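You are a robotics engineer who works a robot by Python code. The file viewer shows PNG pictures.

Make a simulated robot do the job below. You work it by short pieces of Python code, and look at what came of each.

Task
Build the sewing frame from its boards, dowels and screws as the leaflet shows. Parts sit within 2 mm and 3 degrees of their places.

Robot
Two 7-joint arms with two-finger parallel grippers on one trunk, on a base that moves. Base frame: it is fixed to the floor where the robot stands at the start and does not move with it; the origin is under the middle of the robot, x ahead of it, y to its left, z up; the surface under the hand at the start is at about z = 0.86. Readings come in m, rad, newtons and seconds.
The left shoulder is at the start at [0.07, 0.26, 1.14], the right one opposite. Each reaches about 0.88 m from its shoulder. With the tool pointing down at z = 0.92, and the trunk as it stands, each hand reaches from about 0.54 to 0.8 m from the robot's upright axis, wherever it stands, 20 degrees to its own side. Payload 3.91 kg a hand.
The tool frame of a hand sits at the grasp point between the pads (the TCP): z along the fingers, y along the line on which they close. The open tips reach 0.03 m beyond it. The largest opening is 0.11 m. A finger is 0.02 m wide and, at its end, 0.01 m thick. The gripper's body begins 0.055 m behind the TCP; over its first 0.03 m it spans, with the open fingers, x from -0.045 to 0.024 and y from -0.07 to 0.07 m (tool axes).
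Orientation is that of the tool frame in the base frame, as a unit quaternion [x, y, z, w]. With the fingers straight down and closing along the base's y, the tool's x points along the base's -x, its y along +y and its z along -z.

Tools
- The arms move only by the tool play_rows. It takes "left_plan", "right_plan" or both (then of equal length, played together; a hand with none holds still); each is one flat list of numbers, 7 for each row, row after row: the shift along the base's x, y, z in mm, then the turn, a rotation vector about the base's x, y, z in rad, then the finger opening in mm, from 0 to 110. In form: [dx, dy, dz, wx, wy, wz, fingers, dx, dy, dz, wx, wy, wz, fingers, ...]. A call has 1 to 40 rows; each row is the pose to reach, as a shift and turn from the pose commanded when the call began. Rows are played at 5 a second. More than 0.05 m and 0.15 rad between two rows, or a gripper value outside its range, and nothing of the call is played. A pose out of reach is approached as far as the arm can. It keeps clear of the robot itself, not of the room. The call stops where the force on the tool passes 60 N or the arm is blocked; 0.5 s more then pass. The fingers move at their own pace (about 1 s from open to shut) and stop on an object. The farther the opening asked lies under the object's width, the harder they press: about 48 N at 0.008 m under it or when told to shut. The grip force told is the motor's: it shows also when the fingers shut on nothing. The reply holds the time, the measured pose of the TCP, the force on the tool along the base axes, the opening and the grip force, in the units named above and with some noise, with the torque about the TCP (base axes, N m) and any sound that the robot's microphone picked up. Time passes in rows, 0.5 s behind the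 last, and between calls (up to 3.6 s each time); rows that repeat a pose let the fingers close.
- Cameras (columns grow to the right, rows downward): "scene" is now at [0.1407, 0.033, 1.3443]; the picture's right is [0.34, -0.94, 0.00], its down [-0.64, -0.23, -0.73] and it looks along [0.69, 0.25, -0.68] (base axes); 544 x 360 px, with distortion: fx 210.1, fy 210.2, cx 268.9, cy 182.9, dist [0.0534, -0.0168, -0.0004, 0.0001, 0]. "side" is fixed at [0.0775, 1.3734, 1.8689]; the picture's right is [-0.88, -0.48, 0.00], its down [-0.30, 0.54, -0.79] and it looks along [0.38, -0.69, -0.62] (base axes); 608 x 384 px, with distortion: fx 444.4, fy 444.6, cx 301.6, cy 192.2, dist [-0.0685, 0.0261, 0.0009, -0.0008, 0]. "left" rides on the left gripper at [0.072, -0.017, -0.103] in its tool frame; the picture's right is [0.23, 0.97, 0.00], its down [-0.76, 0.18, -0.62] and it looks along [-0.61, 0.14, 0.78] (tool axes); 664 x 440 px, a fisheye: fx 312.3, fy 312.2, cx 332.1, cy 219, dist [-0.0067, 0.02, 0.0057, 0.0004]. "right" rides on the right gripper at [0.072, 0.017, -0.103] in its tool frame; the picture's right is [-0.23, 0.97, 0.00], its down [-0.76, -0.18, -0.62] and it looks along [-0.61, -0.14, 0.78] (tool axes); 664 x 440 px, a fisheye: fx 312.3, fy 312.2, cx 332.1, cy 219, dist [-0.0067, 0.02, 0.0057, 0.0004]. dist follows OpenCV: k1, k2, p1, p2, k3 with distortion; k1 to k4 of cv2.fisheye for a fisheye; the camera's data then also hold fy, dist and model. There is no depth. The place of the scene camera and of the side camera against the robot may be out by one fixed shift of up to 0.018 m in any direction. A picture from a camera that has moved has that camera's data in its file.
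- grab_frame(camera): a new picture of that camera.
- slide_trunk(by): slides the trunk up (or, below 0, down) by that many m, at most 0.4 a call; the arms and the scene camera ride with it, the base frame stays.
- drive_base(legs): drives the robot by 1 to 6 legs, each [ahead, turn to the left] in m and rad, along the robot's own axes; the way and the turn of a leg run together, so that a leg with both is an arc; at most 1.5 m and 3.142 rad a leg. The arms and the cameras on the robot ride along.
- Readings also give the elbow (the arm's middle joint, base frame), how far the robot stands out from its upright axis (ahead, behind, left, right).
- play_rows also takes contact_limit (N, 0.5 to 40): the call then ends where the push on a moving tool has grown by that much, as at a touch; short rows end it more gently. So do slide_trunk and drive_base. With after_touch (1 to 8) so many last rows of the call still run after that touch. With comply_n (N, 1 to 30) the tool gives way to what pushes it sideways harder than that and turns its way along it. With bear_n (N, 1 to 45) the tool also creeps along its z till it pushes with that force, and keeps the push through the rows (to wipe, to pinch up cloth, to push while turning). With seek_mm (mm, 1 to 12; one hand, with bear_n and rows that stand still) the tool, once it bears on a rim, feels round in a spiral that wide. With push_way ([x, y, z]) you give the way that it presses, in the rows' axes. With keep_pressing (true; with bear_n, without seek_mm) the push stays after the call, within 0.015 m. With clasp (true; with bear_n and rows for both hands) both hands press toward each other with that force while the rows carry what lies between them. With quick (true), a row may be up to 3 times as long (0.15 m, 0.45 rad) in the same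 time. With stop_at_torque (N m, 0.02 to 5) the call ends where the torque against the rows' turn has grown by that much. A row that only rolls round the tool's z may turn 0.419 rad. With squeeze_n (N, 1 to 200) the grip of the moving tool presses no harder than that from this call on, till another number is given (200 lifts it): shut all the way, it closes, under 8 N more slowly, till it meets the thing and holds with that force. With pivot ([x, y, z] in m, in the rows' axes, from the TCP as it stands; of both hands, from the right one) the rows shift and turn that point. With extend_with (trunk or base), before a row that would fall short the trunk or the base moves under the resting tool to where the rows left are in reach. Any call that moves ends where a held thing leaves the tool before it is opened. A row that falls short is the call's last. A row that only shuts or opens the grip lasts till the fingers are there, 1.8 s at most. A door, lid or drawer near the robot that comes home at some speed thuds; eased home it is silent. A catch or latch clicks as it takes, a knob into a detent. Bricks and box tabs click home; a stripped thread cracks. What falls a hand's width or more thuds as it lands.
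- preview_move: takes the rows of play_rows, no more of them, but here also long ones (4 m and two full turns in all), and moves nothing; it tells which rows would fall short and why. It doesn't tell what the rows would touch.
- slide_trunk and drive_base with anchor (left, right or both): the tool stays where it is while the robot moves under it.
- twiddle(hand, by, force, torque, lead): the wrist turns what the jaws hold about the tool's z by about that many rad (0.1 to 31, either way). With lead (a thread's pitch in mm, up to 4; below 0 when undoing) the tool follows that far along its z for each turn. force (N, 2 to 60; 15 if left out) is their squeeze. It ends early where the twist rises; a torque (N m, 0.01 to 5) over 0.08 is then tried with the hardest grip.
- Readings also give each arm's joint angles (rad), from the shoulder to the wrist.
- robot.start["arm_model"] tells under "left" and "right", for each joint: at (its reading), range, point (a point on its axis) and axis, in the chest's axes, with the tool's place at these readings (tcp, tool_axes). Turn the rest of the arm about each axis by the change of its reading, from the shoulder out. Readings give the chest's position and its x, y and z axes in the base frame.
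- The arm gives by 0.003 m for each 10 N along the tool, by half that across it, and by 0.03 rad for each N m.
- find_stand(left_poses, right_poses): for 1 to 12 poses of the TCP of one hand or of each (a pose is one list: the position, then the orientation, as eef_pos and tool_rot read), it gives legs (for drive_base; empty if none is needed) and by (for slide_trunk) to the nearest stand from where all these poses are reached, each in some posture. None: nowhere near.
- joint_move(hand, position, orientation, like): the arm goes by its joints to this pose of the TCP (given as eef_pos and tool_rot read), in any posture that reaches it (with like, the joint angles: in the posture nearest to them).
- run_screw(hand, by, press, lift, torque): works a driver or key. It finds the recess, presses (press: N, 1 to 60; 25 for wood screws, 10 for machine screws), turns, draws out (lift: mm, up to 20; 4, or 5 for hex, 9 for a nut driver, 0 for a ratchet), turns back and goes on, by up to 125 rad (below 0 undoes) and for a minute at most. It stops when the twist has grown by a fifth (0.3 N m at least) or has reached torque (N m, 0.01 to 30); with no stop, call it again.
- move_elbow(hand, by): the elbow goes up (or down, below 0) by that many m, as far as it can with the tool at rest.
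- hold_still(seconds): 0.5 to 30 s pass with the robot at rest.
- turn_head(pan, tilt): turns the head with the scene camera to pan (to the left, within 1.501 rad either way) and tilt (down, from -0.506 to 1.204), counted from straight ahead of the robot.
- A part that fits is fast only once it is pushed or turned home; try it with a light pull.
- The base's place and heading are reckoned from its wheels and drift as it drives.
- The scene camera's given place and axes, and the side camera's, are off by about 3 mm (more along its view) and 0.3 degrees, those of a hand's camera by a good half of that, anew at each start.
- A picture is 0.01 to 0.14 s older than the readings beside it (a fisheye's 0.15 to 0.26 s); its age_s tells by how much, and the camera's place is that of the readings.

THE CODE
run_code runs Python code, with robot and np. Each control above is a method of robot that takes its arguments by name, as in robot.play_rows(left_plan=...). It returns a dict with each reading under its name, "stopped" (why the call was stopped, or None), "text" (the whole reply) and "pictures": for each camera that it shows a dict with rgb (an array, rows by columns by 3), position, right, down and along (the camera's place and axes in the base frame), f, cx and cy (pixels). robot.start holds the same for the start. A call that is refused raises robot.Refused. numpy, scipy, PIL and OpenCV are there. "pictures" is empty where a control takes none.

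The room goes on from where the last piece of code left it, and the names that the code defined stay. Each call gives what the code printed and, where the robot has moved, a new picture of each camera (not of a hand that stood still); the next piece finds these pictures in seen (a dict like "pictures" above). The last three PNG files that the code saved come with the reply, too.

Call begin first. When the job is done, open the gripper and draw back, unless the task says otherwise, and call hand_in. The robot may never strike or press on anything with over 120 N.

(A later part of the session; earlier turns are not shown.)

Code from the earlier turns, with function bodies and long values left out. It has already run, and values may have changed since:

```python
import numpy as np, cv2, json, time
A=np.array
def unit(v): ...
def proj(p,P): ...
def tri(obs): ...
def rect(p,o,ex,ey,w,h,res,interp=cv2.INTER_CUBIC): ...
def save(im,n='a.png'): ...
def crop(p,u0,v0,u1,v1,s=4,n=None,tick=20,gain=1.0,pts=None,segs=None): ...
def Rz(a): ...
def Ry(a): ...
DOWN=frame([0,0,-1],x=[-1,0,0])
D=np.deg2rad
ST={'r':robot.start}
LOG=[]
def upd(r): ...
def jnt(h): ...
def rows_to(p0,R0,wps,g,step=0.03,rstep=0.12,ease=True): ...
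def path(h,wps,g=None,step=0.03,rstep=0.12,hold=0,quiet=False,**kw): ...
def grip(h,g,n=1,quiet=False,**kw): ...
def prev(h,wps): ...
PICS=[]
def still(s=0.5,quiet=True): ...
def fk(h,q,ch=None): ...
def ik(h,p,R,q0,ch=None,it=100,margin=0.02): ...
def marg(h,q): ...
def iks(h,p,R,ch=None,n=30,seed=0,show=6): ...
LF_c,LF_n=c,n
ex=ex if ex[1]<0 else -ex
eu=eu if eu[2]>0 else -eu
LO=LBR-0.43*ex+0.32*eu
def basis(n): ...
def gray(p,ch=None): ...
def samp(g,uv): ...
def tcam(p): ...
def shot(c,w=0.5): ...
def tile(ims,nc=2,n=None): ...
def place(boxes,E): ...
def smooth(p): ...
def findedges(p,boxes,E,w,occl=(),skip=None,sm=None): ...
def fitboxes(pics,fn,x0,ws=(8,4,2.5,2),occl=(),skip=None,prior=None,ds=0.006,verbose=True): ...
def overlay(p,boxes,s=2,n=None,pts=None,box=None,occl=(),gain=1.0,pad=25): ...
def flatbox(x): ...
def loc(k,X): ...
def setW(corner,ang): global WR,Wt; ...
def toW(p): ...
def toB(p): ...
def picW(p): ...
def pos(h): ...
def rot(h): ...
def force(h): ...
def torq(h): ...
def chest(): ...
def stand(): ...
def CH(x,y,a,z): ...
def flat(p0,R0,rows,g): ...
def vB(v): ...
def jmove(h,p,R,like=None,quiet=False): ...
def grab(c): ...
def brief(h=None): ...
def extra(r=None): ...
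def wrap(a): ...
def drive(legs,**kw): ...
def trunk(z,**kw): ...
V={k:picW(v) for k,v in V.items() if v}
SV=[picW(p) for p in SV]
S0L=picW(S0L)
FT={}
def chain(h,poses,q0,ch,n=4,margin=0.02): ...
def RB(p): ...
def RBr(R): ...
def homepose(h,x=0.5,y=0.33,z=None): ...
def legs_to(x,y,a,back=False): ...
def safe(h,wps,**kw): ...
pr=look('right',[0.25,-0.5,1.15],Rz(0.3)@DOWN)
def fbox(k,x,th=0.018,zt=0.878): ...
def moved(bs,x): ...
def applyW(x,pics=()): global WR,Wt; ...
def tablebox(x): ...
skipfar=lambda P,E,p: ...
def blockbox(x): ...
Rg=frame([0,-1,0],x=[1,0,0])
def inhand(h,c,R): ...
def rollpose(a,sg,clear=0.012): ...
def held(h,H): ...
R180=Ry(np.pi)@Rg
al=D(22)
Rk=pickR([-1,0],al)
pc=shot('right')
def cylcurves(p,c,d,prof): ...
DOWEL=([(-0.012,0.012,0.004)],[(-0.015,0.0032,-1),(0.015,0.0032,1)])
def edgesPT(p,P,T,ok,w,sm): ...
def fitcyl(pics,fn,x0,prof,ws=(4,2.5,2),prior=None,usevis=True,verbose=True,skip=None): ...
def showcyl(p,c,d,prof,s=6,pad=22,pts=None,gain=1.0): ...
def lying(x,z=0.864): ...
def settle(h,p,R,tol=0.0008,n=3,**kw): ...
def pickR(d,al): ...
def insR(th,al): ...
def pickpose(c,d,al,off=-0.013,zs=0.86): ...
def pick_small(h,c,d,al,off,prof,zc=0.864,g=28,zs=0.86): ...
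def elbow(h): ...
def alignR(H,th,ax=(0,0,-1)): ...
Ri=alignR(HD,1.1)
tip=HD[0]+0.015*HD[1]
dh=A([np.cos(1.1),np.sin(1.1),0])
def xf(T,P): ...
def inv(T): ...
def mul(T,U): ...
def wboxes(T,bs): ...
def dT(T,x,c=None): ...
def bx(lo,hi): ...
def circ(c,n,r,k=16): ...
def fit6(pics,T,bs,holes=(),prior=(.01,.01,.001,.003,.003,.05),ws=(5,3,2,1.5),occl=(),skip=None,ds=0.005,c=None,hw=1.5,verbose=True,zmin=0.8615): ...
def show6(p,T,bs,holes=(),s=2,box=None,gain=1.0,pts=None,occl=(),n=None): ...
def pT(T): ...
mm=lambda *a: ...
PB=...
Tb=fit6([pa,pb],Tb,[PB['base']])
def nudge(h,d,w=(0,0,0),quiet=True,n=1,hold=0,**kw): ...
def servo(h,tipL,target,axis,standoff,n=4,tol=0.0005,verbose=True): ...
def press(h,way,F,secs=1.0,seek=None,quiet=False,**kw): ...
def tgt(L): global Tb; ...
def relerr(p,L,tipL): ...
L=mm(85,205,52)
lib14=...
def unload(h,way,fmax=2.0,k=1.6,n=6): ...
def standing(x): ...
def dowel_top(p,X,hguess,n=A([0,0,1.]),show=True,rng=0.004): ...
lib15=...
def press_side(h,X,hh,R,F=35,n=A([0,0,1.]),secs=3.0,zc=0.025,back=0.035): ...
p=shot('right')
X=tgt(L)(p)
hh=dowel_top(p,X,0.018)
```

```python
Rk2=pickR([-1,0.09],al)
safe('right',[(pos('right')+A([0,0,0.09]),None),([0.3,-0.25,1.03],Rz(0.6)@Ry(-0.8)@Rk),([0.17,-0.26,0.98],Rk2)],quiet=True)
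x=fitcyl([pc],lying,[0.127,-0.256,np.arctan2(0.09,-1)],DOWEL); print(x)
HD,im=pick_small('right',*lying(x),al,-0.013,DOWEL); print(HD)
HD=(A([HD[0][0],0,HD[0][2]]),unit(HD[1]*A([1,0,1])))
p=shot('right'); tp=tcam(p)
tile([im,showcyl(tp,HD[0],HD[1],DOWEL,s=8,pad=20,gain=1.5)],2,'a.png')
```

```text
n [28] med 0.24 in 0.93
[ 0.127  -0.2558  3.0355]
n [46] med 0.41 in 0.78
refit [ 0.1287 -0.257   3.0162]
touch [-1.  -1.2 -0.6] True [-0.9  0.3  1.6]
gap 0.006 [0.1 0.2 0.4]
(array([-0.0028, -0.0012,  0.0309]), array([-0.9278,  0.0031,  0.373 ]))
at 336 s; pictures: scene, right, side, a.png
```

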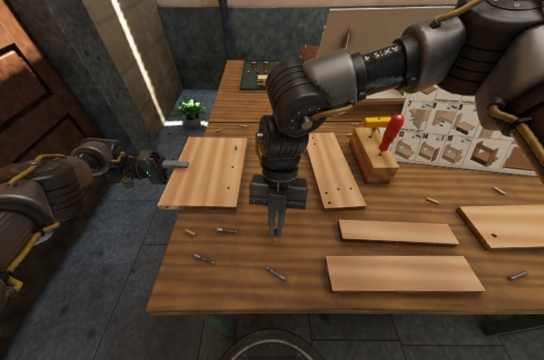

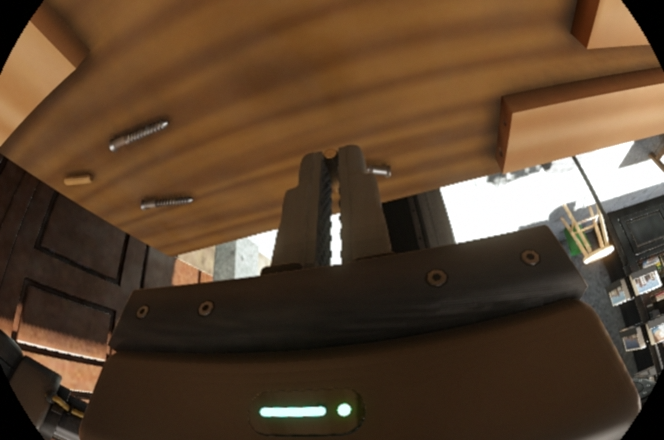

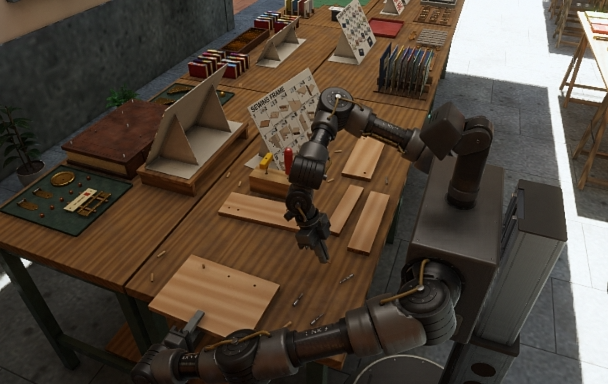

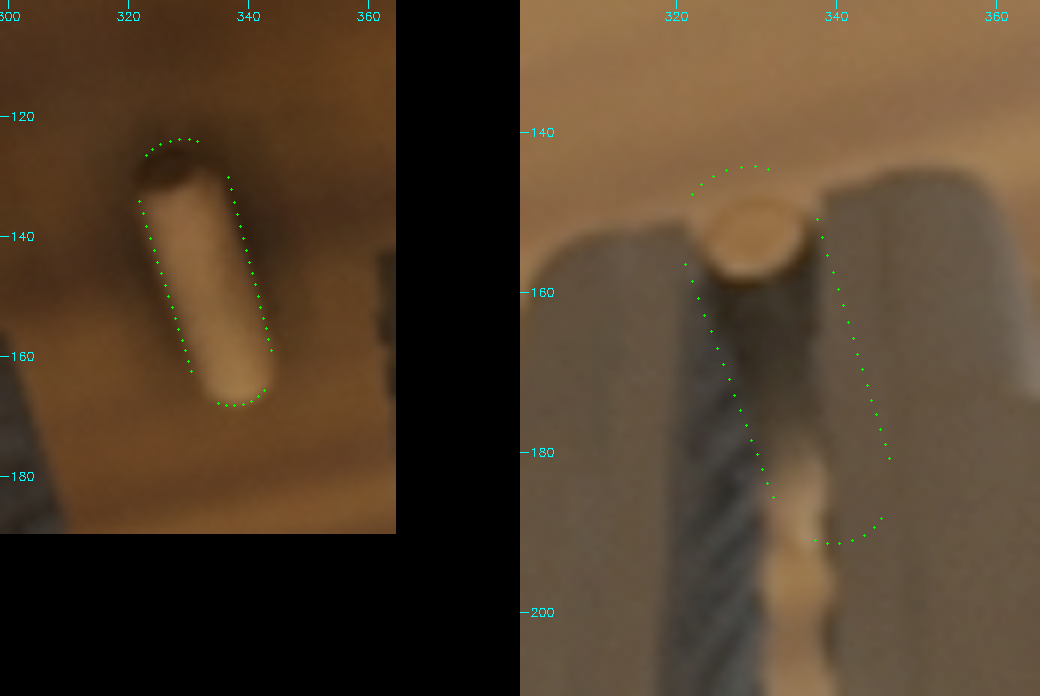

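```python
lib16=r'''
def inhand_pin(p,al,perp=0.0038,L=0.03,r=0.003,s0=-0.002,rng=0.005,show=True,prof=None):
    tp=tcam(p); d=A([-np.cos(al),0,np.sin(al)]); u=A([-np.sin(al),0,-np.cos(al)]); K=A([0.01,0,0.03])+u*perp
    g=gray(tp); an=np.arange(24)*2*np.pi/24; ring=np.cos(an)[:,None]*u+np.sin(an)[:,None]*A([0,1.,0]); best=(-1,0,0)
    ss=np.arange(s0-rng,s0+rng,0.0001); ys=np.arange(-0.001,0.00101,0.0001)
    C=K+ss[:,None,None]*d+ys[None,:,None]*A([0,1.,0])
    a=samp(g,proj(tp,C[:,:,None]+ring*(r-0.0006))); b=samp(g,proj(tp,C[:,:,None]+ring*(r+0.0006)))
    sc=np.abs((a-b).mean(-1)); i,j=np.unravel_index(sc.argmax(),sc.shape)
    E=C[i,j]; print('end at s=%.1f y=%.1f score %.0f'%(ss[i]*1000,ys[j]*1000,sc.max()))
    H=(E+d*L/2,d)
    return H,showcyl(tp,H[0],H[1],prof or DOWEL,s=8,pad=15,gain=1.5,pts=[E])
def push_in(h,tipL,target,axis,F=18,want=0.005,secs=2.5,standoff=0.004):
    axis=unit(axis)
    p,X,e=servo(h,tipL,target,axis,standoff)
    nudge(h,axis*0.009,n=9,contact_limit=3); still(0.5)
    t_=pos(h)+rot(h)@tipL-X; print('first touch',np.round(t_*1000,1),np.round(force(h),1))
    press(h,axis,F,secs=secs)
    p=shot(h); X=target(p); e=p['tp']+p['tR']@tipL-X; print('after press',np.round(e*1000,1),'depth %.1f'%(e@axis*1000),np.round(force(h),1))
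    return p,X,e@axis
'''
open('lib16.py','w').write(lib16); exec(lib16)
HD,im=inhand_pin(p,al); print(HD)
tip=HD[0]+0.015*HD[1]; th=1.2; Ri=alignR(HD,th); dh=A([np.cos(th),np.sin(th),0])
L=mm(-85,205,52); X=xf(Tb,L); P=X+A([0,0,0.008])-Ri@tip
safe('right',[([0.2,-0.27,1.02],None),([0.24,-0.22,1.03],Rz(0.6)@Ry(-0.8)@Rk),(P+A([0,0,0.08]),Ri)]); print(elbow('right'))
safe('right',[(P,Ri)],step=0.015,contact_limit=5); print(elbow('right'))
p,X,dep=push_in('right',tip,tgt(L),[0,0,-1])
tile([im,crop(p,280,120,380,220,6)],2,'a.png')
```

```text
end at s=0.1 y=0.2 score 27
(array([-0.0054,  0.0002,  0.0321]), array([-0.9272,  0.    ,  0.3746]))
right p [ 0.2856 -0.1528  0.9985] z [ 0.341  0.863 -0.373] x [0.133 0.349 0.928] gap 0.006 48.5 F [-0.7  0.5  0.6] T [0.02 0.02 0.02] j [ 1.64  0.34 -1.9   1.97 -0.09 -0.4  -1.47]
[ 0.2046 -0.6093  1.1706]
right p [ 0.284  -0.1531  0.9172] z [ 0.327  0.866 -0.379] x [0.141 0.352 0.925] gap 0.006 47.9 F [-1.   0.1  0. ] T [ 0.03 -0.01  0.01] j [ 1.47  0.32 -1.96  1.88  0.04 -0.38 -1.66]
[ 0.201  -0.6062  1.1041]
fit n [190] med 0.09 in 0.95 d [ 3.2 -1.  -0.3] [-0.02  0.01  0.74]
  err [ 3.91 -0.73 -3.65]
fit n [188] med 0.07 in 0.96 d [-0.   0.4  0.6] [ 0.01  0.01 -0.07]
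  err [ 0.26  0.1  -0.2 ]
first touch [ 0.3 -0.5 -4.5] [0.8 1.3 0.6]
press moved [-0.7  0.1 -8.6] F [-0.4 -0.2 13.6] T [ 0.18 -0.1  -0.02] None
fit n [177] med 0.10 in 0.95 d [-1.  -1.2 -0.2] [0.06 0.05 0.37]
after press [  0.3   1.8 -11.2] depth 11.2 [-1.3 -0.3 17.3]
at 352 s; pictures: scene, right, side, a.png
```

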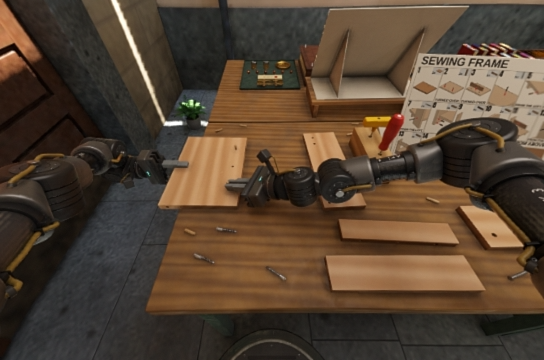

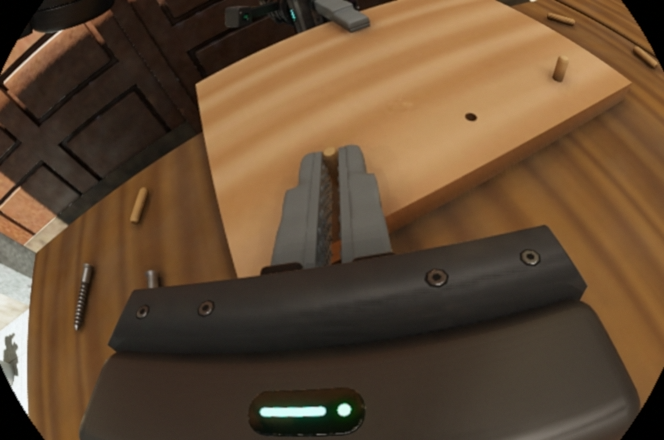

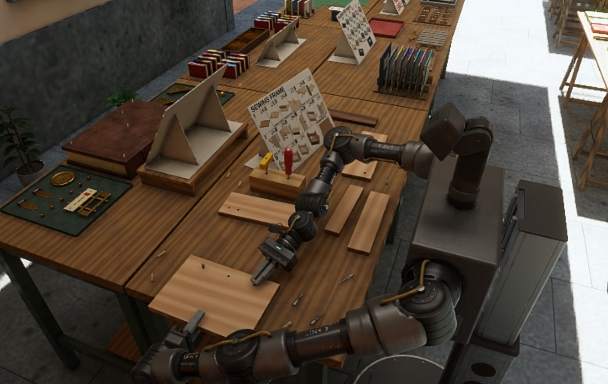

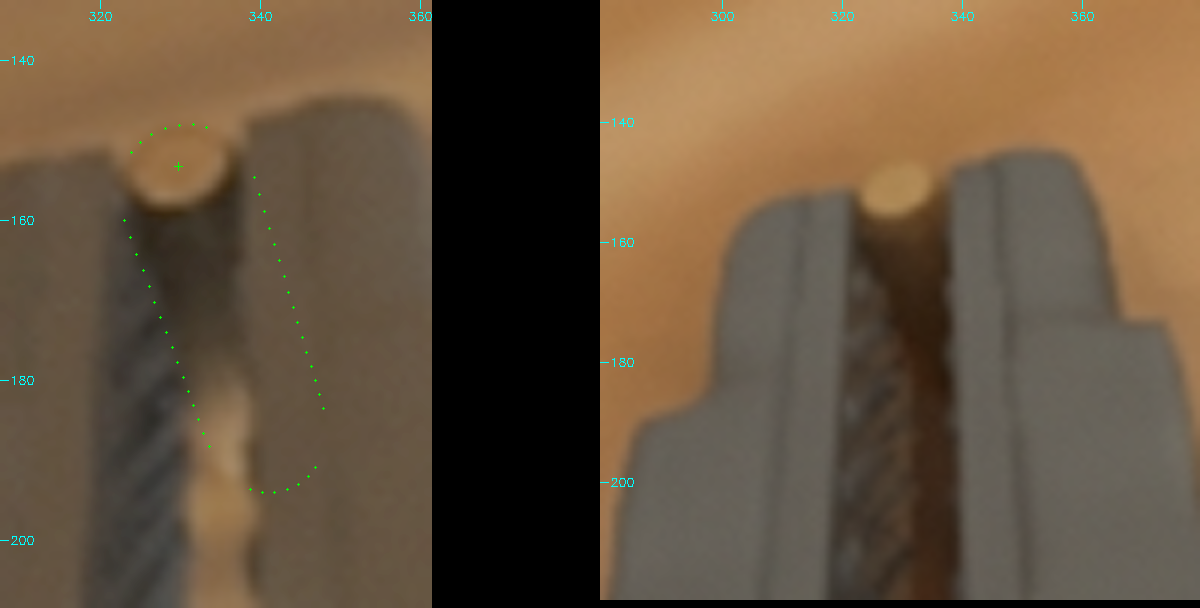

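```python
def release_back(h,R,n=A([0,0,1.]),back=0.035,g=26):
    dh=unit(R[:,2]-n*(R[:,2]@n))
    unload(h,-n); grip(h,g,2,quiet=True); nudge(h,-dh*back+n*0.004,n=4)
def measure_dowel(h,L,target,hg,n=A([0,0,1.])):
    p=shot(h); X=target(p); hh=dowel_top(p,X,hg,n); print('height %.1f'%(hh*1000))
    return X,hh,showcyl(p,X+n*(hh-0.015),n,DOWEL,s=7,pts=[X,X+n*hh])
release_back('right',Ri)
X,hh,im1=measure_dowel('right',L,tgt(L),0.020)
save(im1)
```

```text
fit n [179] med 0.06 in 0.95 d [1.7 0.5 0.6] [-0.01 -0.06  0.12]
height 22.3
at 357 s; pictures: scene, right, side, a.png
```

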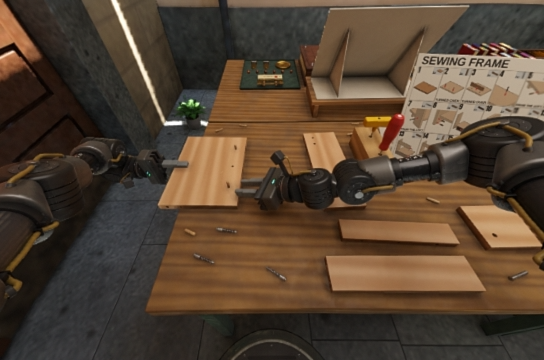

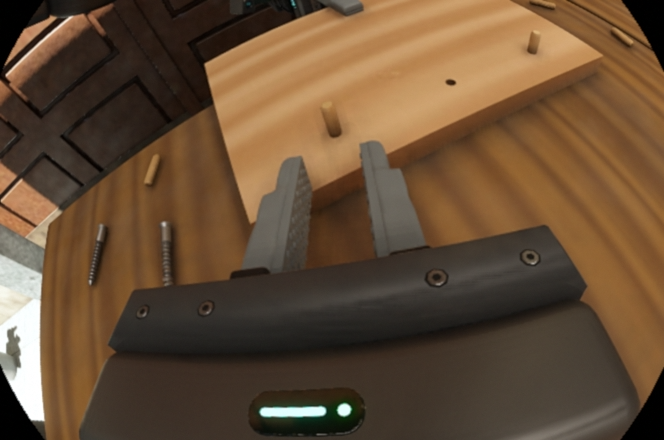

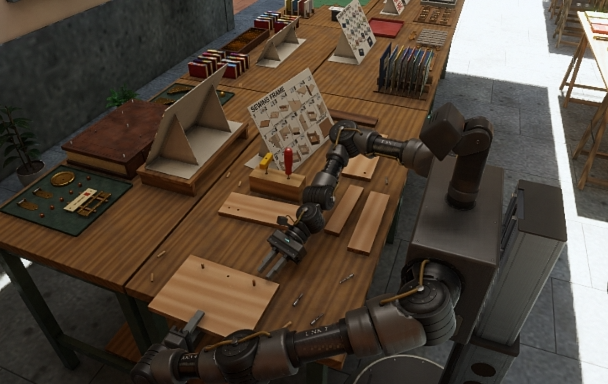

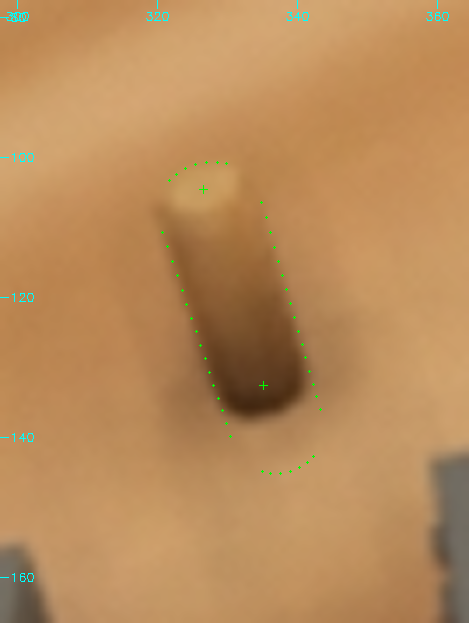

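```python
p_a=PICS[-1]
Rv=Rz(2.9)@DOWN
safe('right',[(pos('right')+A([0,0,0.09]),None),([0.3,-0.17,1.02],Rz(0.5)@Ry(-0.6)@Rv),(X+A([0.03,0,0.07]),Rv)],g=50)
p_b=shot('right'); Xb=tgt(L)(p_b)
tile([showcyl(p_b,Xb+A([0,0,0.020-0.015]),A([0,0,1.]),DOWEL,s=7,pts=[Xb,Xb+A([0,0,0.02])])],1,'a.png')
```

```text
Traceback (most recent call last):
  File "code59", line 4, in <module>
    safe('right',[(pos('right')+A([0,0,0.09]),None),([0.3,-0.17,1.02],Rz(0.5)@Ry(-0.6)@Rv),(X+A([0.03,0,0.07]),Rv)],g=50)
    ~~~~^^^^^^^^^^^^^^^^^^^^^^^^^^^^^^^^^^^^^^^^^^^^^^^^^^^^^^^^^^^^^^^^^^^^^^^^^^^^^^^^^^^^^^^^^^^^^^^^^^^^^^^^^^^^^^^^^
Exception: right hand would fall short: row 3 (row 3: joint 2 at its end (1 is at the shoulder); short by 0.011 m and 0.105 rad; no clear posture reaches the last pose from here; it does with the base 0.1 m ahead and 0.0 to the left; it does with the tool turned by [0.262, -0.035, 0.0] rad about the base axes; with extend_with the robot looks for a place from which the rows are in reach)
at 357 s; pictures: scene, side
```

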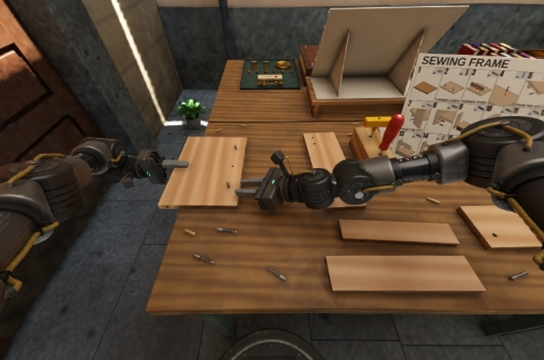

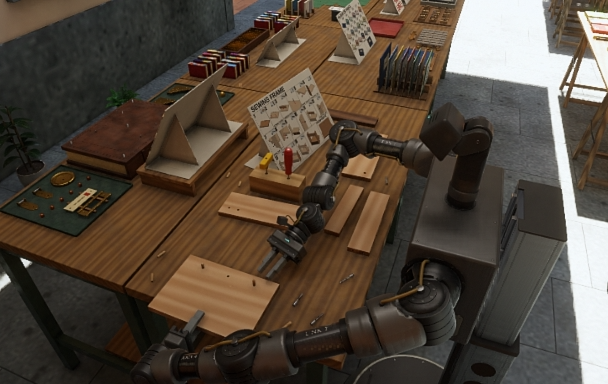

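```python
R2=insR(0.3,D(30)); d2=A([np.cos(0.3),np.sin(0.3),0])
safe('right',[(pos('right')+A([0,0,0.03]),None),(X+A([0,0,0.045])-d2*0.06,R2)],g=50); print(elbow('right'))
p_b=shot('right'); Xb=tgt(L)(p_b)
save(showcyl(p_b,Xb+A([0,0,0.020-0.015]),A([0,0,1.]),DOWEL,s=8,pts=[Xb,Xb+A([0,0,0.02])]))
```

```text
right p [ 0.2754 -0.1873  0.9048] z [ 0.329  0.866 -0.377] x [0.136 0.352 0.926] gap 0.0501 0.0 F [-0.2  0.5 -1.1] T [-0.01  0.02 -0.02] j [ 0.91  0.42 -1.17  1.93 -0.54 -0.4  -1.99]
STOPPED: stopped in row 2 (right hand): the arm was blocked (forearm on something outside); the commanded pose is now the measured one
  >> the right forearm leant on something, up to 15 N | stops so far: 1 | stopped in row 2 (right hand): the arm was blocked (forearm on something outside); the commanded pose is now the measured one
Traceback (most recent call last):
  File "code60", line 3, in <module>
    safe('right',[(pos('right')+A([0,0,0.03]),None),(X+A([0,0,0.045])-d2*0.06,R2)],g=50); print(elbow('right'))
    ~~~~^^^^^^^^^^^^^^^^^^^^^^^^^^^^^^^^^^^^^^^^^^^^^^^^^^^^^^^^^^^^^^^^^^^^^^^^^^^^^^^^
Exception: stopped stopped in row 2 (right hand): the arm was blocked (forearm on something outside); the commanded pose is now the measured one
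at 359 s; pictures: scene, right, side
```

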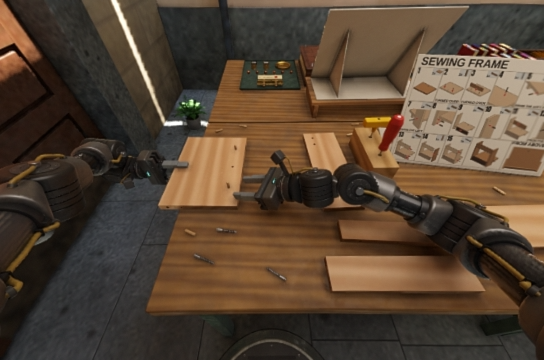

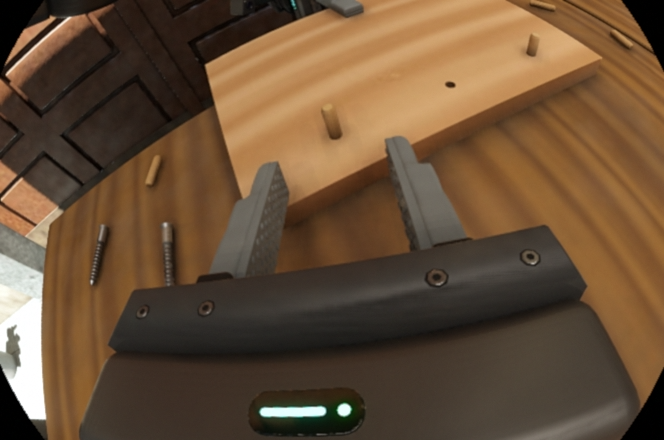

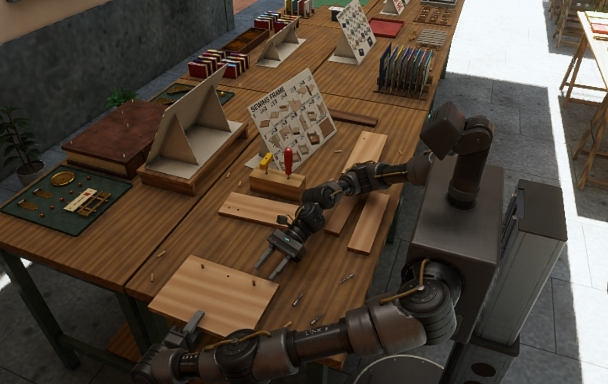

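```python
print(elbow('right'))
r=upd(robot.move_elbow(hand='right',by=0.15)); brief('right'); extra(); print(elbow('right'))
q0=p_a['q']; print(q0)
o,w=chain('right',[(p_a['tp'],p_a['tR']),(p_a['tp']+A([0,0,0.03]),p_a['tR']),(X+A([0,0,0.045])-d2*0.06,R2)],q0,chest(),n=10); print(w,A(o),[fk('right',q)[2][3] for q in o])
o=iks('right',X+A([0,0,0.045])-d2*0.06,R2,n=20,show=10)
```

```text
[ 0.1284 -0.64    0.9466]
right p [ 0.2765 -0.1878  0.9056] z [ 0.328  0.866 -0.377] x [0.136 0.351 0.926] gap 0.0501 0.0 F [ 0.2 -0.8 -1. ] T [ 0.01 -0.04  0.01] j [ 1.42  0.42 -1.96  1.94  0.07 -0.36 -1.74]
  >> stops so far: 1
[ 0.1919 -0.6441  1.0906]
[ 1.436  0.414 -1.986  1.941  0.089 -0.363 -1.731]
0.0 [[ 1.431   0.4163 -1.9889  1.9389  0.0938 -0.3606 -1.7399]
 [ 1.4964  0.425  -1.9677  1.9823  0.0442 -0.3768 -1.6706]
 [ 0.5957 -0.2227 -0.8389  1.9566 -1.3665 -1.8418 -1.2471]] [array([ 0.1914, -0.6377,  1.0932]), array([ 0.1937, -0.6405,  1.1171]), array([ 0.0608, -0.4043,  0.8658])]
[ 0.97  0.02 -1.45  2.02 -0.15 -1.74 -1.7 ] m 0.27 elbow [ 0.15 -0.49  0.94]
[ 1.13  0.01 -1.71  2.02  0.34 -1.74 -1.9 ] m 0.27 elbow [ 0.18 -0.49  0.99]
[ 0.86 -0.01 -1.28  2.01 -0.5  -1.75 -1.56] m 0.26 elbow [ 0.13 -0.48  0.92]
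[ 0.85 -0.02 -1.26  2.01 -0.53 -1.75 -1.55] m 0.26 elbow [ 0.13 -0.47  0.91]
[ 0.73 -0.09 -1.07  1.99 -0.91 -1.78 -1.4 ] m 0.23 elbow [ 0.1  -0.45  0.89]
[ 0.69 -0.13 -0.99  1.98 -1.07 -1.79 -1.34] m 0.21 elbow [ 0.09 -0.44  0.88]
[ 0.68 -0.13 -0.98  1.98 -1.09 -1.8  -1.34] m 0.21 elbow [ 0.09 -0.43  0.88]
[ 0.57 -0.25 -0.8   1.95 -1.45 -1.86 -1.22] m 0.02 elbow [ 0.05 -0.39  0.86]
[ 0.57 -0.25 -0.8   1.95 -1.45 -1.86 -1.22] m 0.02 elbow [ 0.05 -0.39  0.86]
at 361 s; pictures: scene, side
```

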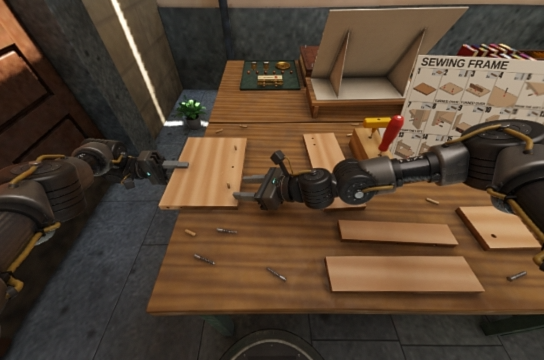

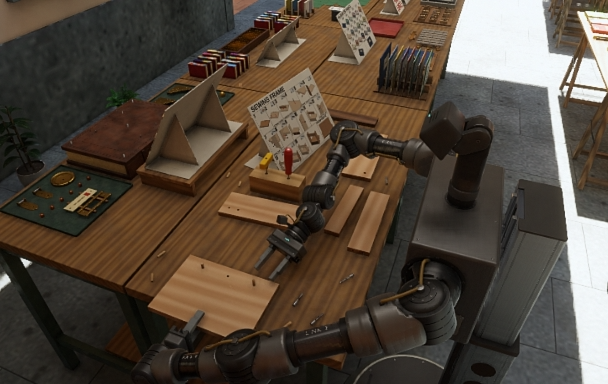

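```python
lib17=r'''
def sdbox(P,b):
    c,R,hs=b; q=np.abs((P-c)@R)-hs
    return np.linalg.norm(np.maximum(q,0),axis=-1)+np.minimum(q.max(-1),0)
_g=np.meshgrid([-0.026,0.024],np.linspace(-0.07,0.07,5),[-0.055,-0.085,-0.12]); BODYP=np.r_[np.stack([a.ravel() for a in _g],1),[[-0.045,y,z] for y in(-0.03,0,0.03) for z in(-0.055,-0.085,-0.12)],[[-0.045,y,-0.085] for y in(-0.07,0.07)]]
def armspheres(h,q,ch=None):
    tp,tR,P,Ax=fk(h,q,ch); s=np.linspace(0,1,7)[:,None]
    sg=-1 if h=='left' else 1
    S=[(P[1]+(P[3]-P[1])*s,0.07,'upper'),(P[3]+(P[5]-P[3])*s[:2],0.07,'elbow'),(P[3]+(P[5]-P[3])*s[2:],0.055,'forearm'),(P[5]+(tp-tR[:,2]*0.135-P[5])*s[::3],0.05,'wrist'),
       (tp+BODYP@tR.T,0.0,'body'),((tp+tR@A([0.082,sg*0.02,-0.113]))[None],0.026,'camera')]
    return S,P[3]
def clearance(h,q,ch=None,ignore=()):
    S,el=armspheres(h,q,ch); best=(9,'','')
    for name,bs in OB.items():
        if name in ignore: continue
        for b in bs:
            for P,r,part in S:
                d=sdbox(P,b).min()-r-(0.02 if part in('upper','elbow','forearm') else 0)
                if d<best[0]: best=(d,part,name)
    return best,el
def check(h,wps,q0=None,ch=None,ignore=(),start=None,verbose=False):
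    p0,R0=start or (pos(h),rot(h)); q=A(jnt(h) if q0 is None else q0,float); ch=ch or chest()
    w2=[];Rl=R0
    for p,R in wps:
        Rl=Rl if R is None else R; w2.append((p,Rl))
    off=np.zeros(3) if start else fk(h,q,ch)[0]-p0
    worst=(9,'',''); err=0; ez=9; mm_=np.full(7,9.)
    for p,R in rows_to(p0,R0,w2,0,0.025,0.12):
        q,e=ik(h,p+off,R,q,ch,40,0.01); err=max(err,e); c,el=clearance(h,q,ch,ignore); ez=min(ez,el[2]); mm_=np.minimum(mm_,marg(h,q))
        if c[0]<worst[0]: worst=c
    out=dict(clear=round(float(worst[0]),3),part=worst[1],what=worst[2],err=round(float(err),4),elbow=round(float(ez),3),q=np.round(q,2),tight=[(i+1,round(float(m),2)) for i,m in enumerate(mm_) if m<0.08])
    if verbose: print(out)
    return out
def safe(h,wps,minclear=0.004,ignore=(),force_ok=False,**kw):
    t=prev(h,wps)
    if 'every' not in t: raise Exception(t)
    c=check(h,wps,ignore=ignore)
    if not force_ok and (c['clear']<minclear or c['err']>0.01): raise Exception('guard '+str(c))
    e0=elbow(h); r=path(h,wps,**kw)
    pe=fk(h,c['q'])[2][3]
    if np.linalg.norm(pe-elbow(h))>0.04 and not r['stopped']: print('  (elbow',np.round(elbow(h),2),'model',np.round(pe,2),c['tight'],')')
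    if 'leant' in r['text']: print('LEANT'); extra()
    if r['stopped'] and not kw.get('contact_limit'): raise Exception('stopped '+str(r['stopped']))
    return r
def look(h,p,R,wait=0.5,**kw):
    safe(h,[(p,R)],quiet=True,**kw); return shot(h,wait)
'''
open('lib17.py','w').write(lib17); exec(lib17)
I3=np.eye(3)
def ab(x0,x1,y0,y1,z0,z1): return (A([x0+x1,y0+y1,z0+z1])/2,I3,A([x1-x0,y1-y0,z1-z0])/2)
Lc=Rz(-0.131)@(LO+0.22*ex-0.16*eu-A([0.2745,0.8155,0])); LR=Rz(-0.131)@np.stack([ex,eu,LF_n],1)
OB={'table':[ab(0,1.35,-3,0,0.76,0.86)],'block':[ab(0.324,0.515,-0.602,-0.53,0.86,0.93)],'red':[ab(0.365,0.405,-0.587,-0.547,0.93,1.075)],'key':[ab(0.46,0.495,-0.61,-0.525,0.93,1.01)],
    'leaflet':[(Lc,LR,A([0.225,0.165,0.01])),ab(0.45,0.62,-1.1,-0.65,0.86,0.95)],'stand':[ab(0.69,1.0,-1.05,-0.42,0.86,1.2)]}
for k in ('LU','foot','bar','RU','dark'): OB[k]=[fbox(k,FT[k])]
print(Lc)
print(tri([(pr,(254,230)),(V['LU'],(119.5,64.5))]),tri([(pr,(266.5,252)),(V['LU'],(163.5,110))]),tri([(pr,(276,219)),(V['LU'],(188,83))]))
check('right',[(X+A([0,0,0.045])-d2*0.06,R2)],verbose=True)
for th in (0.6,0.8,1.8,2.0):
    d2=A([np.cos(th),np.sin(th),0]); print(th); check('right',[(pos('right')+A([0,0,0.03]),None),(X+A([0,0,0.05])-d2*0.05,insR(th,D(45)))],verbose=True)
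```

```text
[ 0.4702 -0.8566  0.9999]
(array([ 0.372 , -0.5608,  1.0564]), [[0.0, -0.1], [-0.0, 0.1]]) (array([ 0.4594, -0.566 ,  0.9946]), [[0.1, -0.2], [-0.2, 0.2]]) (array([ 0.4593, -0.5635,  0.9329]), [[-0.1, 0.2], [0.1, -0.2]])
{'clear': -0.098, 'part': 'upper', 'what': 'bar', 'err': 0.0, 'elbow': 0.87, 'q': array([ 0.63, -0.2 , -0.89,  1.96, -1.27, -1.83, -1.27]), 'tight': []}
0.6
{'clear': 0.04, 'part': 'body', 'what': 'table', 'err': 0.0, 'elbow': 1.103, 'q': array([ 1.79, -0.09, -1.9 ,  1.97, -1.04, -0.7 , -0.18]), 'tight': []}
0.8
{'clear': 0.04, 'part': 'body', 'what': 'table', 'err': 0.0, 'elbow': 1.103, 'q': array([ 1.78,  0.05, -1.93,  1.99, -0.77, -0.64, -0.59]), 'tight': []}
1.8
{'clear': 0.04, 'part': 'body', 'what': 'table', 'err': 0.0, 'elbow': 1.103, 'q': array([ 1.75,  0.17, -2.06,  1.49, -0.34,  0.48, -1.76]), 'tight': []}
2.0
{'clear': 0.04, 'part': 'body', 'what': 'table', 'err': 0.0, 'elbow': 1.103, 'q': array([ 1.75,  0.08, -2.12,  1.3 , -0.32,  0.75, -1.91]), 'tight': []}
at 361 s; pictures: none, as the robot has not moved
```

```python
OB['red']=[ab(0.354,0.39,-0.58,-0.543,0.93,1.06)]; OB['key']=[ab(0.448,0.471,-0.605,-0.527,0.93,0.997)]
ims=[];pv=[]
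for th in (0.6,2.0):
    d2=A([np.cos(th),np.sin(th),0])
    safe('right',[(pos('right')+A([0,0,0.02]),None),(X+A([0,0,0.055])-d2*0.05,insR(th,D(45)))],g=50)
    q=shot('right'); Xb=tgt(L)(q); pv.append((q,Xb))
    ims.append(showcyl(q,Xb+A([0,0,0.020-0.015]),A([0,0,1.]),DOWEL,s=8,pts=[Xb,Xb+A([0,0,0.02])]))
tile(ims,2,'a.png')
```

```text
right p [ 0.2573 -0.1568  0.9322] z [ 0.587  0.398 -0.705] x [0.581 0.4   0.709] gap 0.0501 0.0 F [-0.7  0.3  0.4] T [-0.01  0.    0.03] j [ 1.82 -0.09 -1.89  1.98 -1.04 -0.69 -0.17]
  >> stops so far: 1
fit n [117] med 0.09 in 0.96 d [ 0.6 -0.5 -1.1] [-0.04 -0.    0.15]
right p [ 0.3186 -0.1717  0.9339] z [-0.3    0.642 -0.705] x [-0.297  0.64   0.709] gap 0.0501 0.1 F [-0.4 -0.1 -0.4] T [0.01 0.04 0.03] j [ 1.72  0.1  -2.    1.28 -0.48  0.74 -2.  ]
  >> stops so far: 1
fit n [114] med 0.10 in 0.86 d [0.4 0.8 0.3] [-0.02 -0.01  0.17]
at 367 s; pictures: scene, right, side, a.png
```

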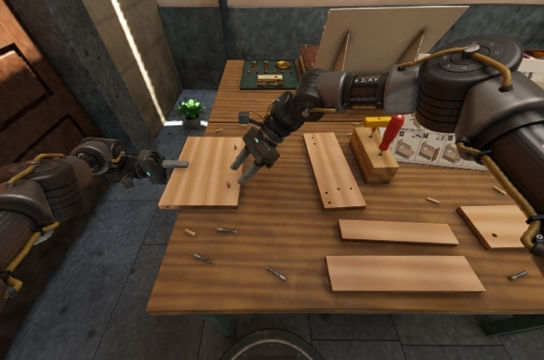

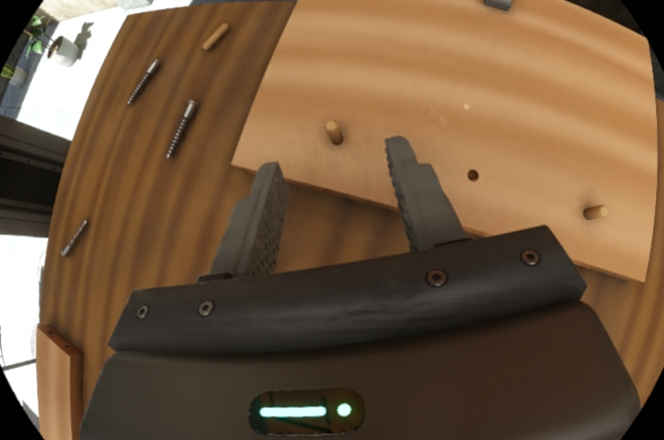

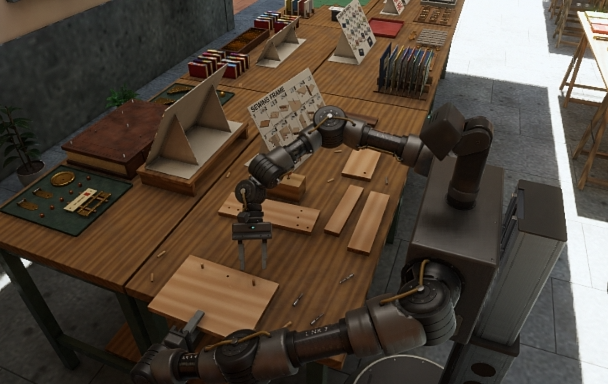

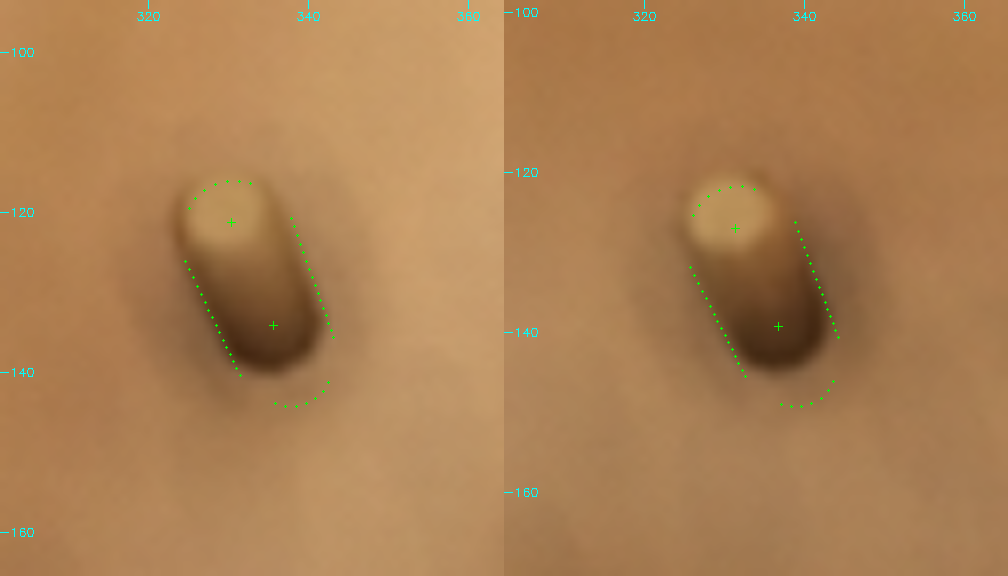

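```python
def extra(r=None):
    r=r or ST['r']
    keys=tuple(k+':' for k in list(robot.start.keys())+['left_mean force','right_mean force','stops so far'])
    ls=[l for l in r['text'].split('\n') if l.strip() and not l.startswith(keys) and 'joints allow a turn' not in l and not l.startswith('stopped in row')]
    if ls: print('  >>',' | '.join(ls))
X=Xb
safe('right',[(X+A([0,0,0.06])-dh*0.06,Ri)],quiet=True)
press_side('right',X,0.022,Ri,F=38,secs=4)
grip('right',26,1,quiet=True)
X,hh,im1=measure_dowel('right',L,tgt(L),0.018)
save(im1)
```

```text
touch at 23.1, pressed to 14.5 with [ 1.   3.5 37.3] None
fit n [189] med 0.09 in 0.93 d [ 0.9 -1.1  0.1] [ 0.05 -0.    0.6 ]
height 17.3
at 390 s; pictures: scene, right, side, a.png
```

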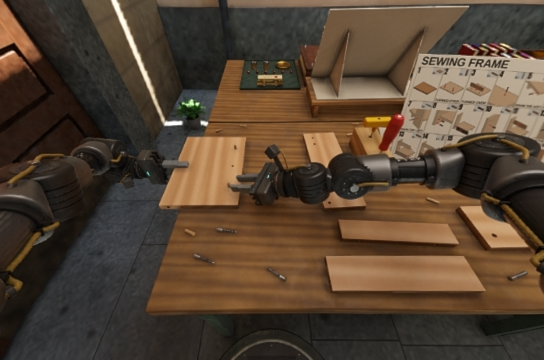

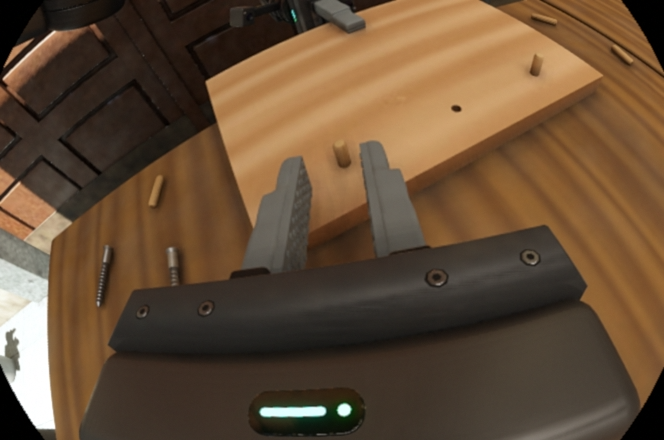

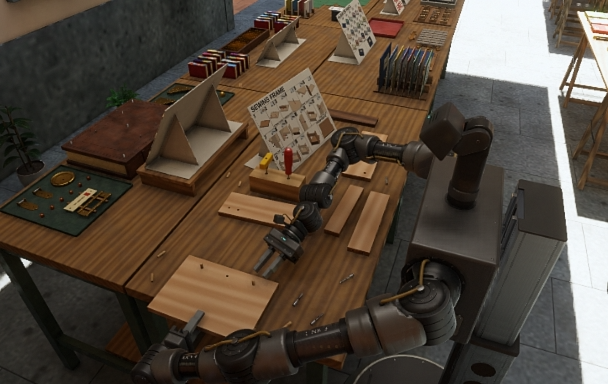

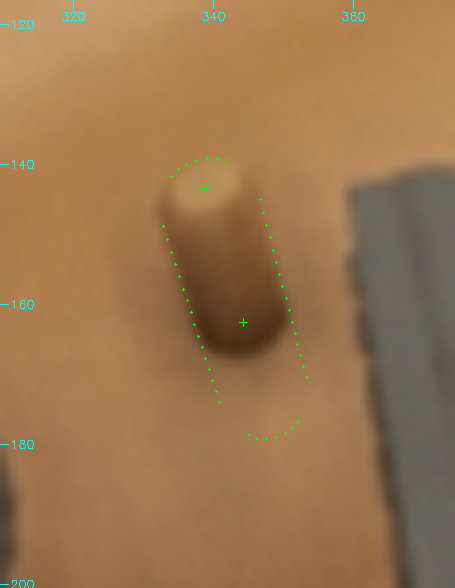

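```python
OB['base']=wboxes(Tb,[PB['base']])
safe('right',[(pos('right')+A([0,0,0.1]),None),([0.25,-0.3,1.05],Rz(1.2)@Ry(0.3)@Rz(np.pi)@DOWN@I3 if False else insR(1.2,D(70)))],quiet=True)
grip('left',45,2,quiet=True)
safe('left',[([0.37,0.10,0.869],R180),([0.33,0.11,0.98],R180)],step=0.02,ignore=('base',))
safe('left',[([0.32,0.10,1.05],Ry(np.pi*0.75)@Rg),([0.32,0.10,1.08],Ry(np.pi*0.5)@Rg)],quiet=True)
check('left',[([0.3,0.0,1.08],Rz(-0.3)@DOWN)],verbose=True)
safe('left',[([0.3,0.0,1.08],Rz(-0.3)@DOWN)],g=60)
trunk(1.27)
brief()
```

```text
left p [0.3302 0.1099 0.9823] z [ 0.002 -1.    -0.002] x [-1.    -0.002  0.001] gap 0.0448 0.0 F [-0.7 -0.   0.6] T [-0.03 -0.04  0.04] j [ 1.25  0.93 -1.3   1.   -1.23  1.4   1.81]
{'clear': 0.18, 'part': 'camera', 'what': 'base', 'err': 0.0, 'elbow': 1.107, 'q': array([ 2.2 ,  0.51, -1.96,  1.68, -1.46,  0.53,  2.37]), 'tight': [(5, 0.01)]}
left p [ 0.3015 -0.0008  1.0796] z [ 0.002  0.008 -1.   ] x [-0.954  0.298  0.001] gap 0.0599 0.1 F [-0.2 -0.4  0.5] T [-0.04  0.04  0.02] j [ 2.18  0.51 -1.94  1.68 -1.48  0.51  2.37]
stand [-0.2295 -0.2513 -0.0017  1.2699] None
left p [ 0.301  -0.0011  1.1972] z [ 0.003  0.005 -1.   ] x [-0.954  0.298 -0.001] gap 0.0599 0.1 F [ 0.4 -0.4 -0.1] T [-0.01  0.    0.02] j [ 2.19  0.51 -1.95  1.69 -1.46  0.52  2.37]
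right p [ 0.2527 -0.3011  1.1665] z [ 0.13   0.32  -0.938] x [0.346 0.873 0.345] gap 0.0263 0.1 F [ 0.7 -0.2 -0.3] T [ 0.02 -0.03 -0.03] j [ 2.11  0.36 -1.82  1.98 -0.98  0.28 -1.03]
at 405 s; pictures: scene, right, left, side
```

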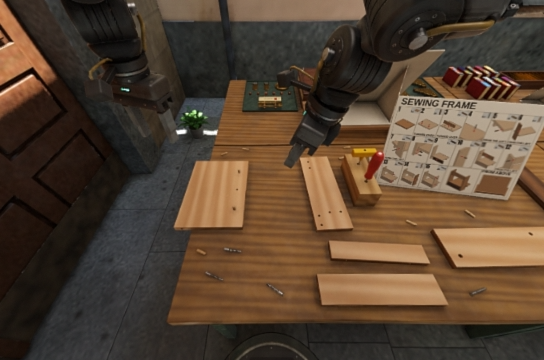

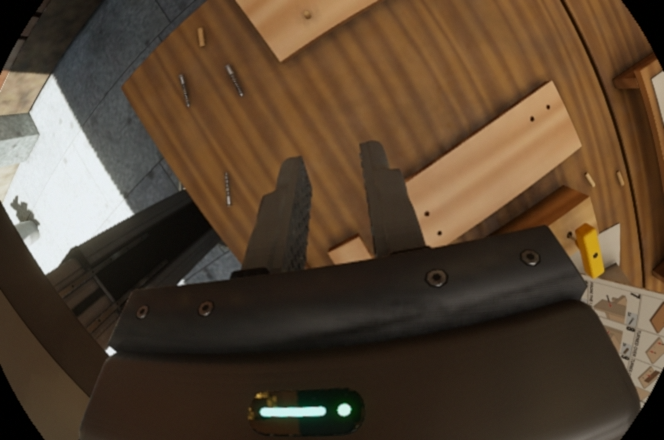

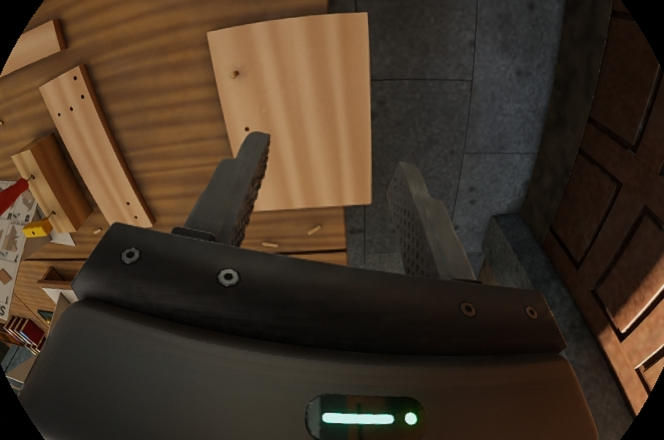

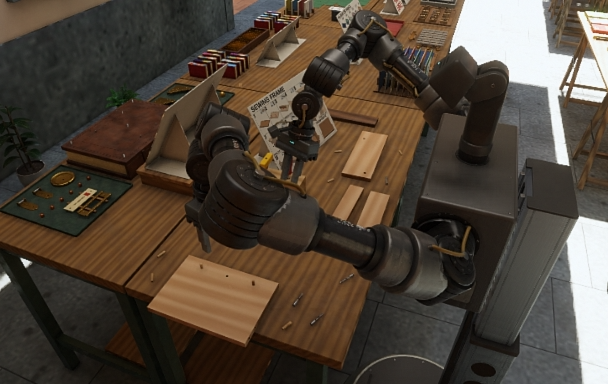

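```python
def yawpath(h,p,R,via):
    """waypoints that turn through the given yaw angles of DOWN"""
    p0=pos(h); n=len(via)+1
    return [(p0+(A(p)-p0)*(i+1)/n,Rz(a)@DOWN) for i,a in enumerate(via)]+[(p,R)]
for tgtp,R in [([0.12,-0.55,1.0],Rz(0.5)@DOWN),([0.16,-0.55,0.892],Rz(np.pi/2)@DOWN),([0.16,-0.55,0.892],Rz(-np.pi/2)@DOWN)]:
    print(tgtp); iks('right',tgtp,R,n=12,show=2)
w=yawpath('right',[0.17,-0.55,1.03],Rz(np.pi)@DOWN,[3.8]); check('right',w,verbose=True)
safe('right',w,g=80); pf1=shot('right')
w=yawpath('right',[0.10,-0.6,1.0],Rz(0.6)@DOWN,[2.0]); check('right',w,verbose=True); print(prev('right',w))
```

```text
[0.12, -0.55, 1.0]
[ 2.06  0.73 -2.34  2.49 -1.03 -0.1   2.66] m 0.03 elbow [ 0.11 -0.75  1.39]
[-1.12  2.38  0.87  2.49 -1.08 -0.09  2.66] m 0.02 elbow [ 0.11 -0.76  1.38]
[0.16, -0.55, 0.892]
[ 1.62  0.76 -2.14  2.18 -1.1  -0.27  1.34] m 0.33 elbow [ 0.13 -0.76  1.27]
[ 1.32  0.84 -1.67  2.17 -1.43 -0.3   1.32] m 0.04 elbow [ 0.11 -0.77  1.2 ]
[0.16, -0.55, 0.892]
[ 1.31  0.84 -1.66  2.17 -1.43 -0.3  -1.82] m 0.03 elbow [ 0.11 -0.77  1.2 ]
[ 1.31  0.84 -1.66  2.17 -1.44 -0.3  -1.82] m 0.03 elbow [ 0.1  -0.77  1.2 ]
{'clear': 0.106, 'part': 'camera', 'what': 'red', 'err': 0.0, 'elbow': 1.379, 'q': array([ 2.02,  0.79, -2.11,  2.33, -1.21,  0.08, -0.1 ]), 'tight': []}
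right p [ 0.1681 -0.5511  1.03  ] z [-0.004  0.    -1.   ] x [ 1.     0.001 -0.004] gap 0.0797 0.1 F [-0.  -0.3  0.1] T [-0.02  0.04 -0.02] j [ 2.01  0.79 -2.1   2.33 -1.21  0.08 -0.1 ]
{'clear': 0.11, 'part': 'camera', 'what': 'red', 'err': 0.0012, 'elbow': 1.357, 'q': array([ 2.2 ,  0.86, -2.56,  2.5 , -0.97, -0.11,  2.38]), 'tight': [(3, 0.01), (4, 0.01)]}
every row is in reach
at 409 s; pictures: scene, right, side
```

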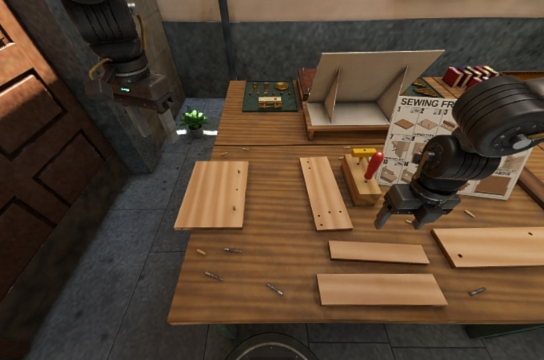

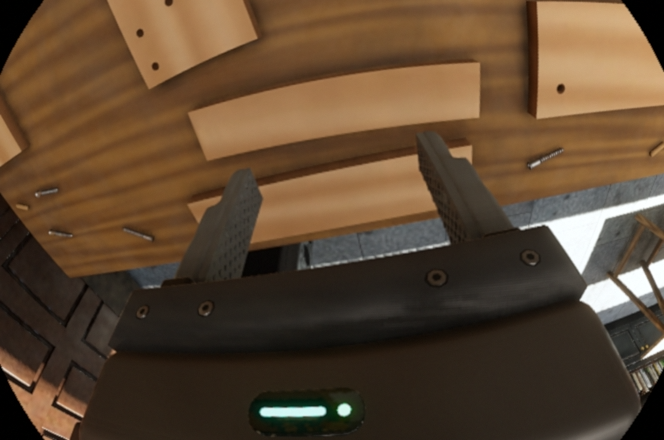

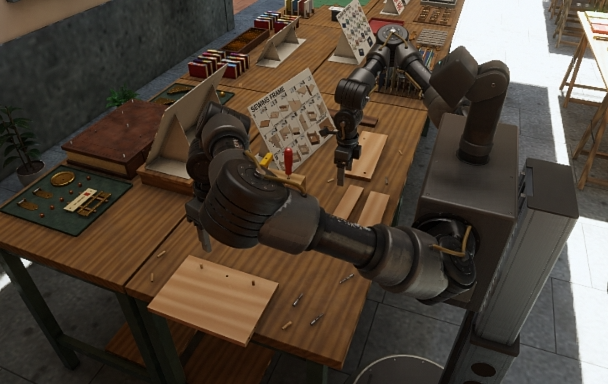

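```python
xf0=FT['foot'].copy()
x=fitboxes([pf1],lambda x:[fbox('foot',x,1e-4)],[0.165,-0.548,1.50],ws=(10,6,3,2)); print(x,xf0); FT['foot']=x
im1=overlay(pf1,[fbox('foot',x,1e-4)],3)
c,R,hs=fbox('foot',xf0)
ims=[]
for q in (SV[3],S0L):
    im=rect(q,c+R@A([0.14,0.026,0.015]),-R[:,0],[0,0,-1],0.28,0.03,0.00025); ims.append((255*(im/255.)**0.5).astype(np.uint8))
tile([im1]+ims,1,'a.png'); print(R[:,1])
```

```text
n [208] med 0.07 in 0.96
[ 0.1577 -0.5485  1.5276] [ 0.1592 -0.5482  1.5256]
[-0.999   0.0452  0.    ]
at 409 s; pictures: a.png
```

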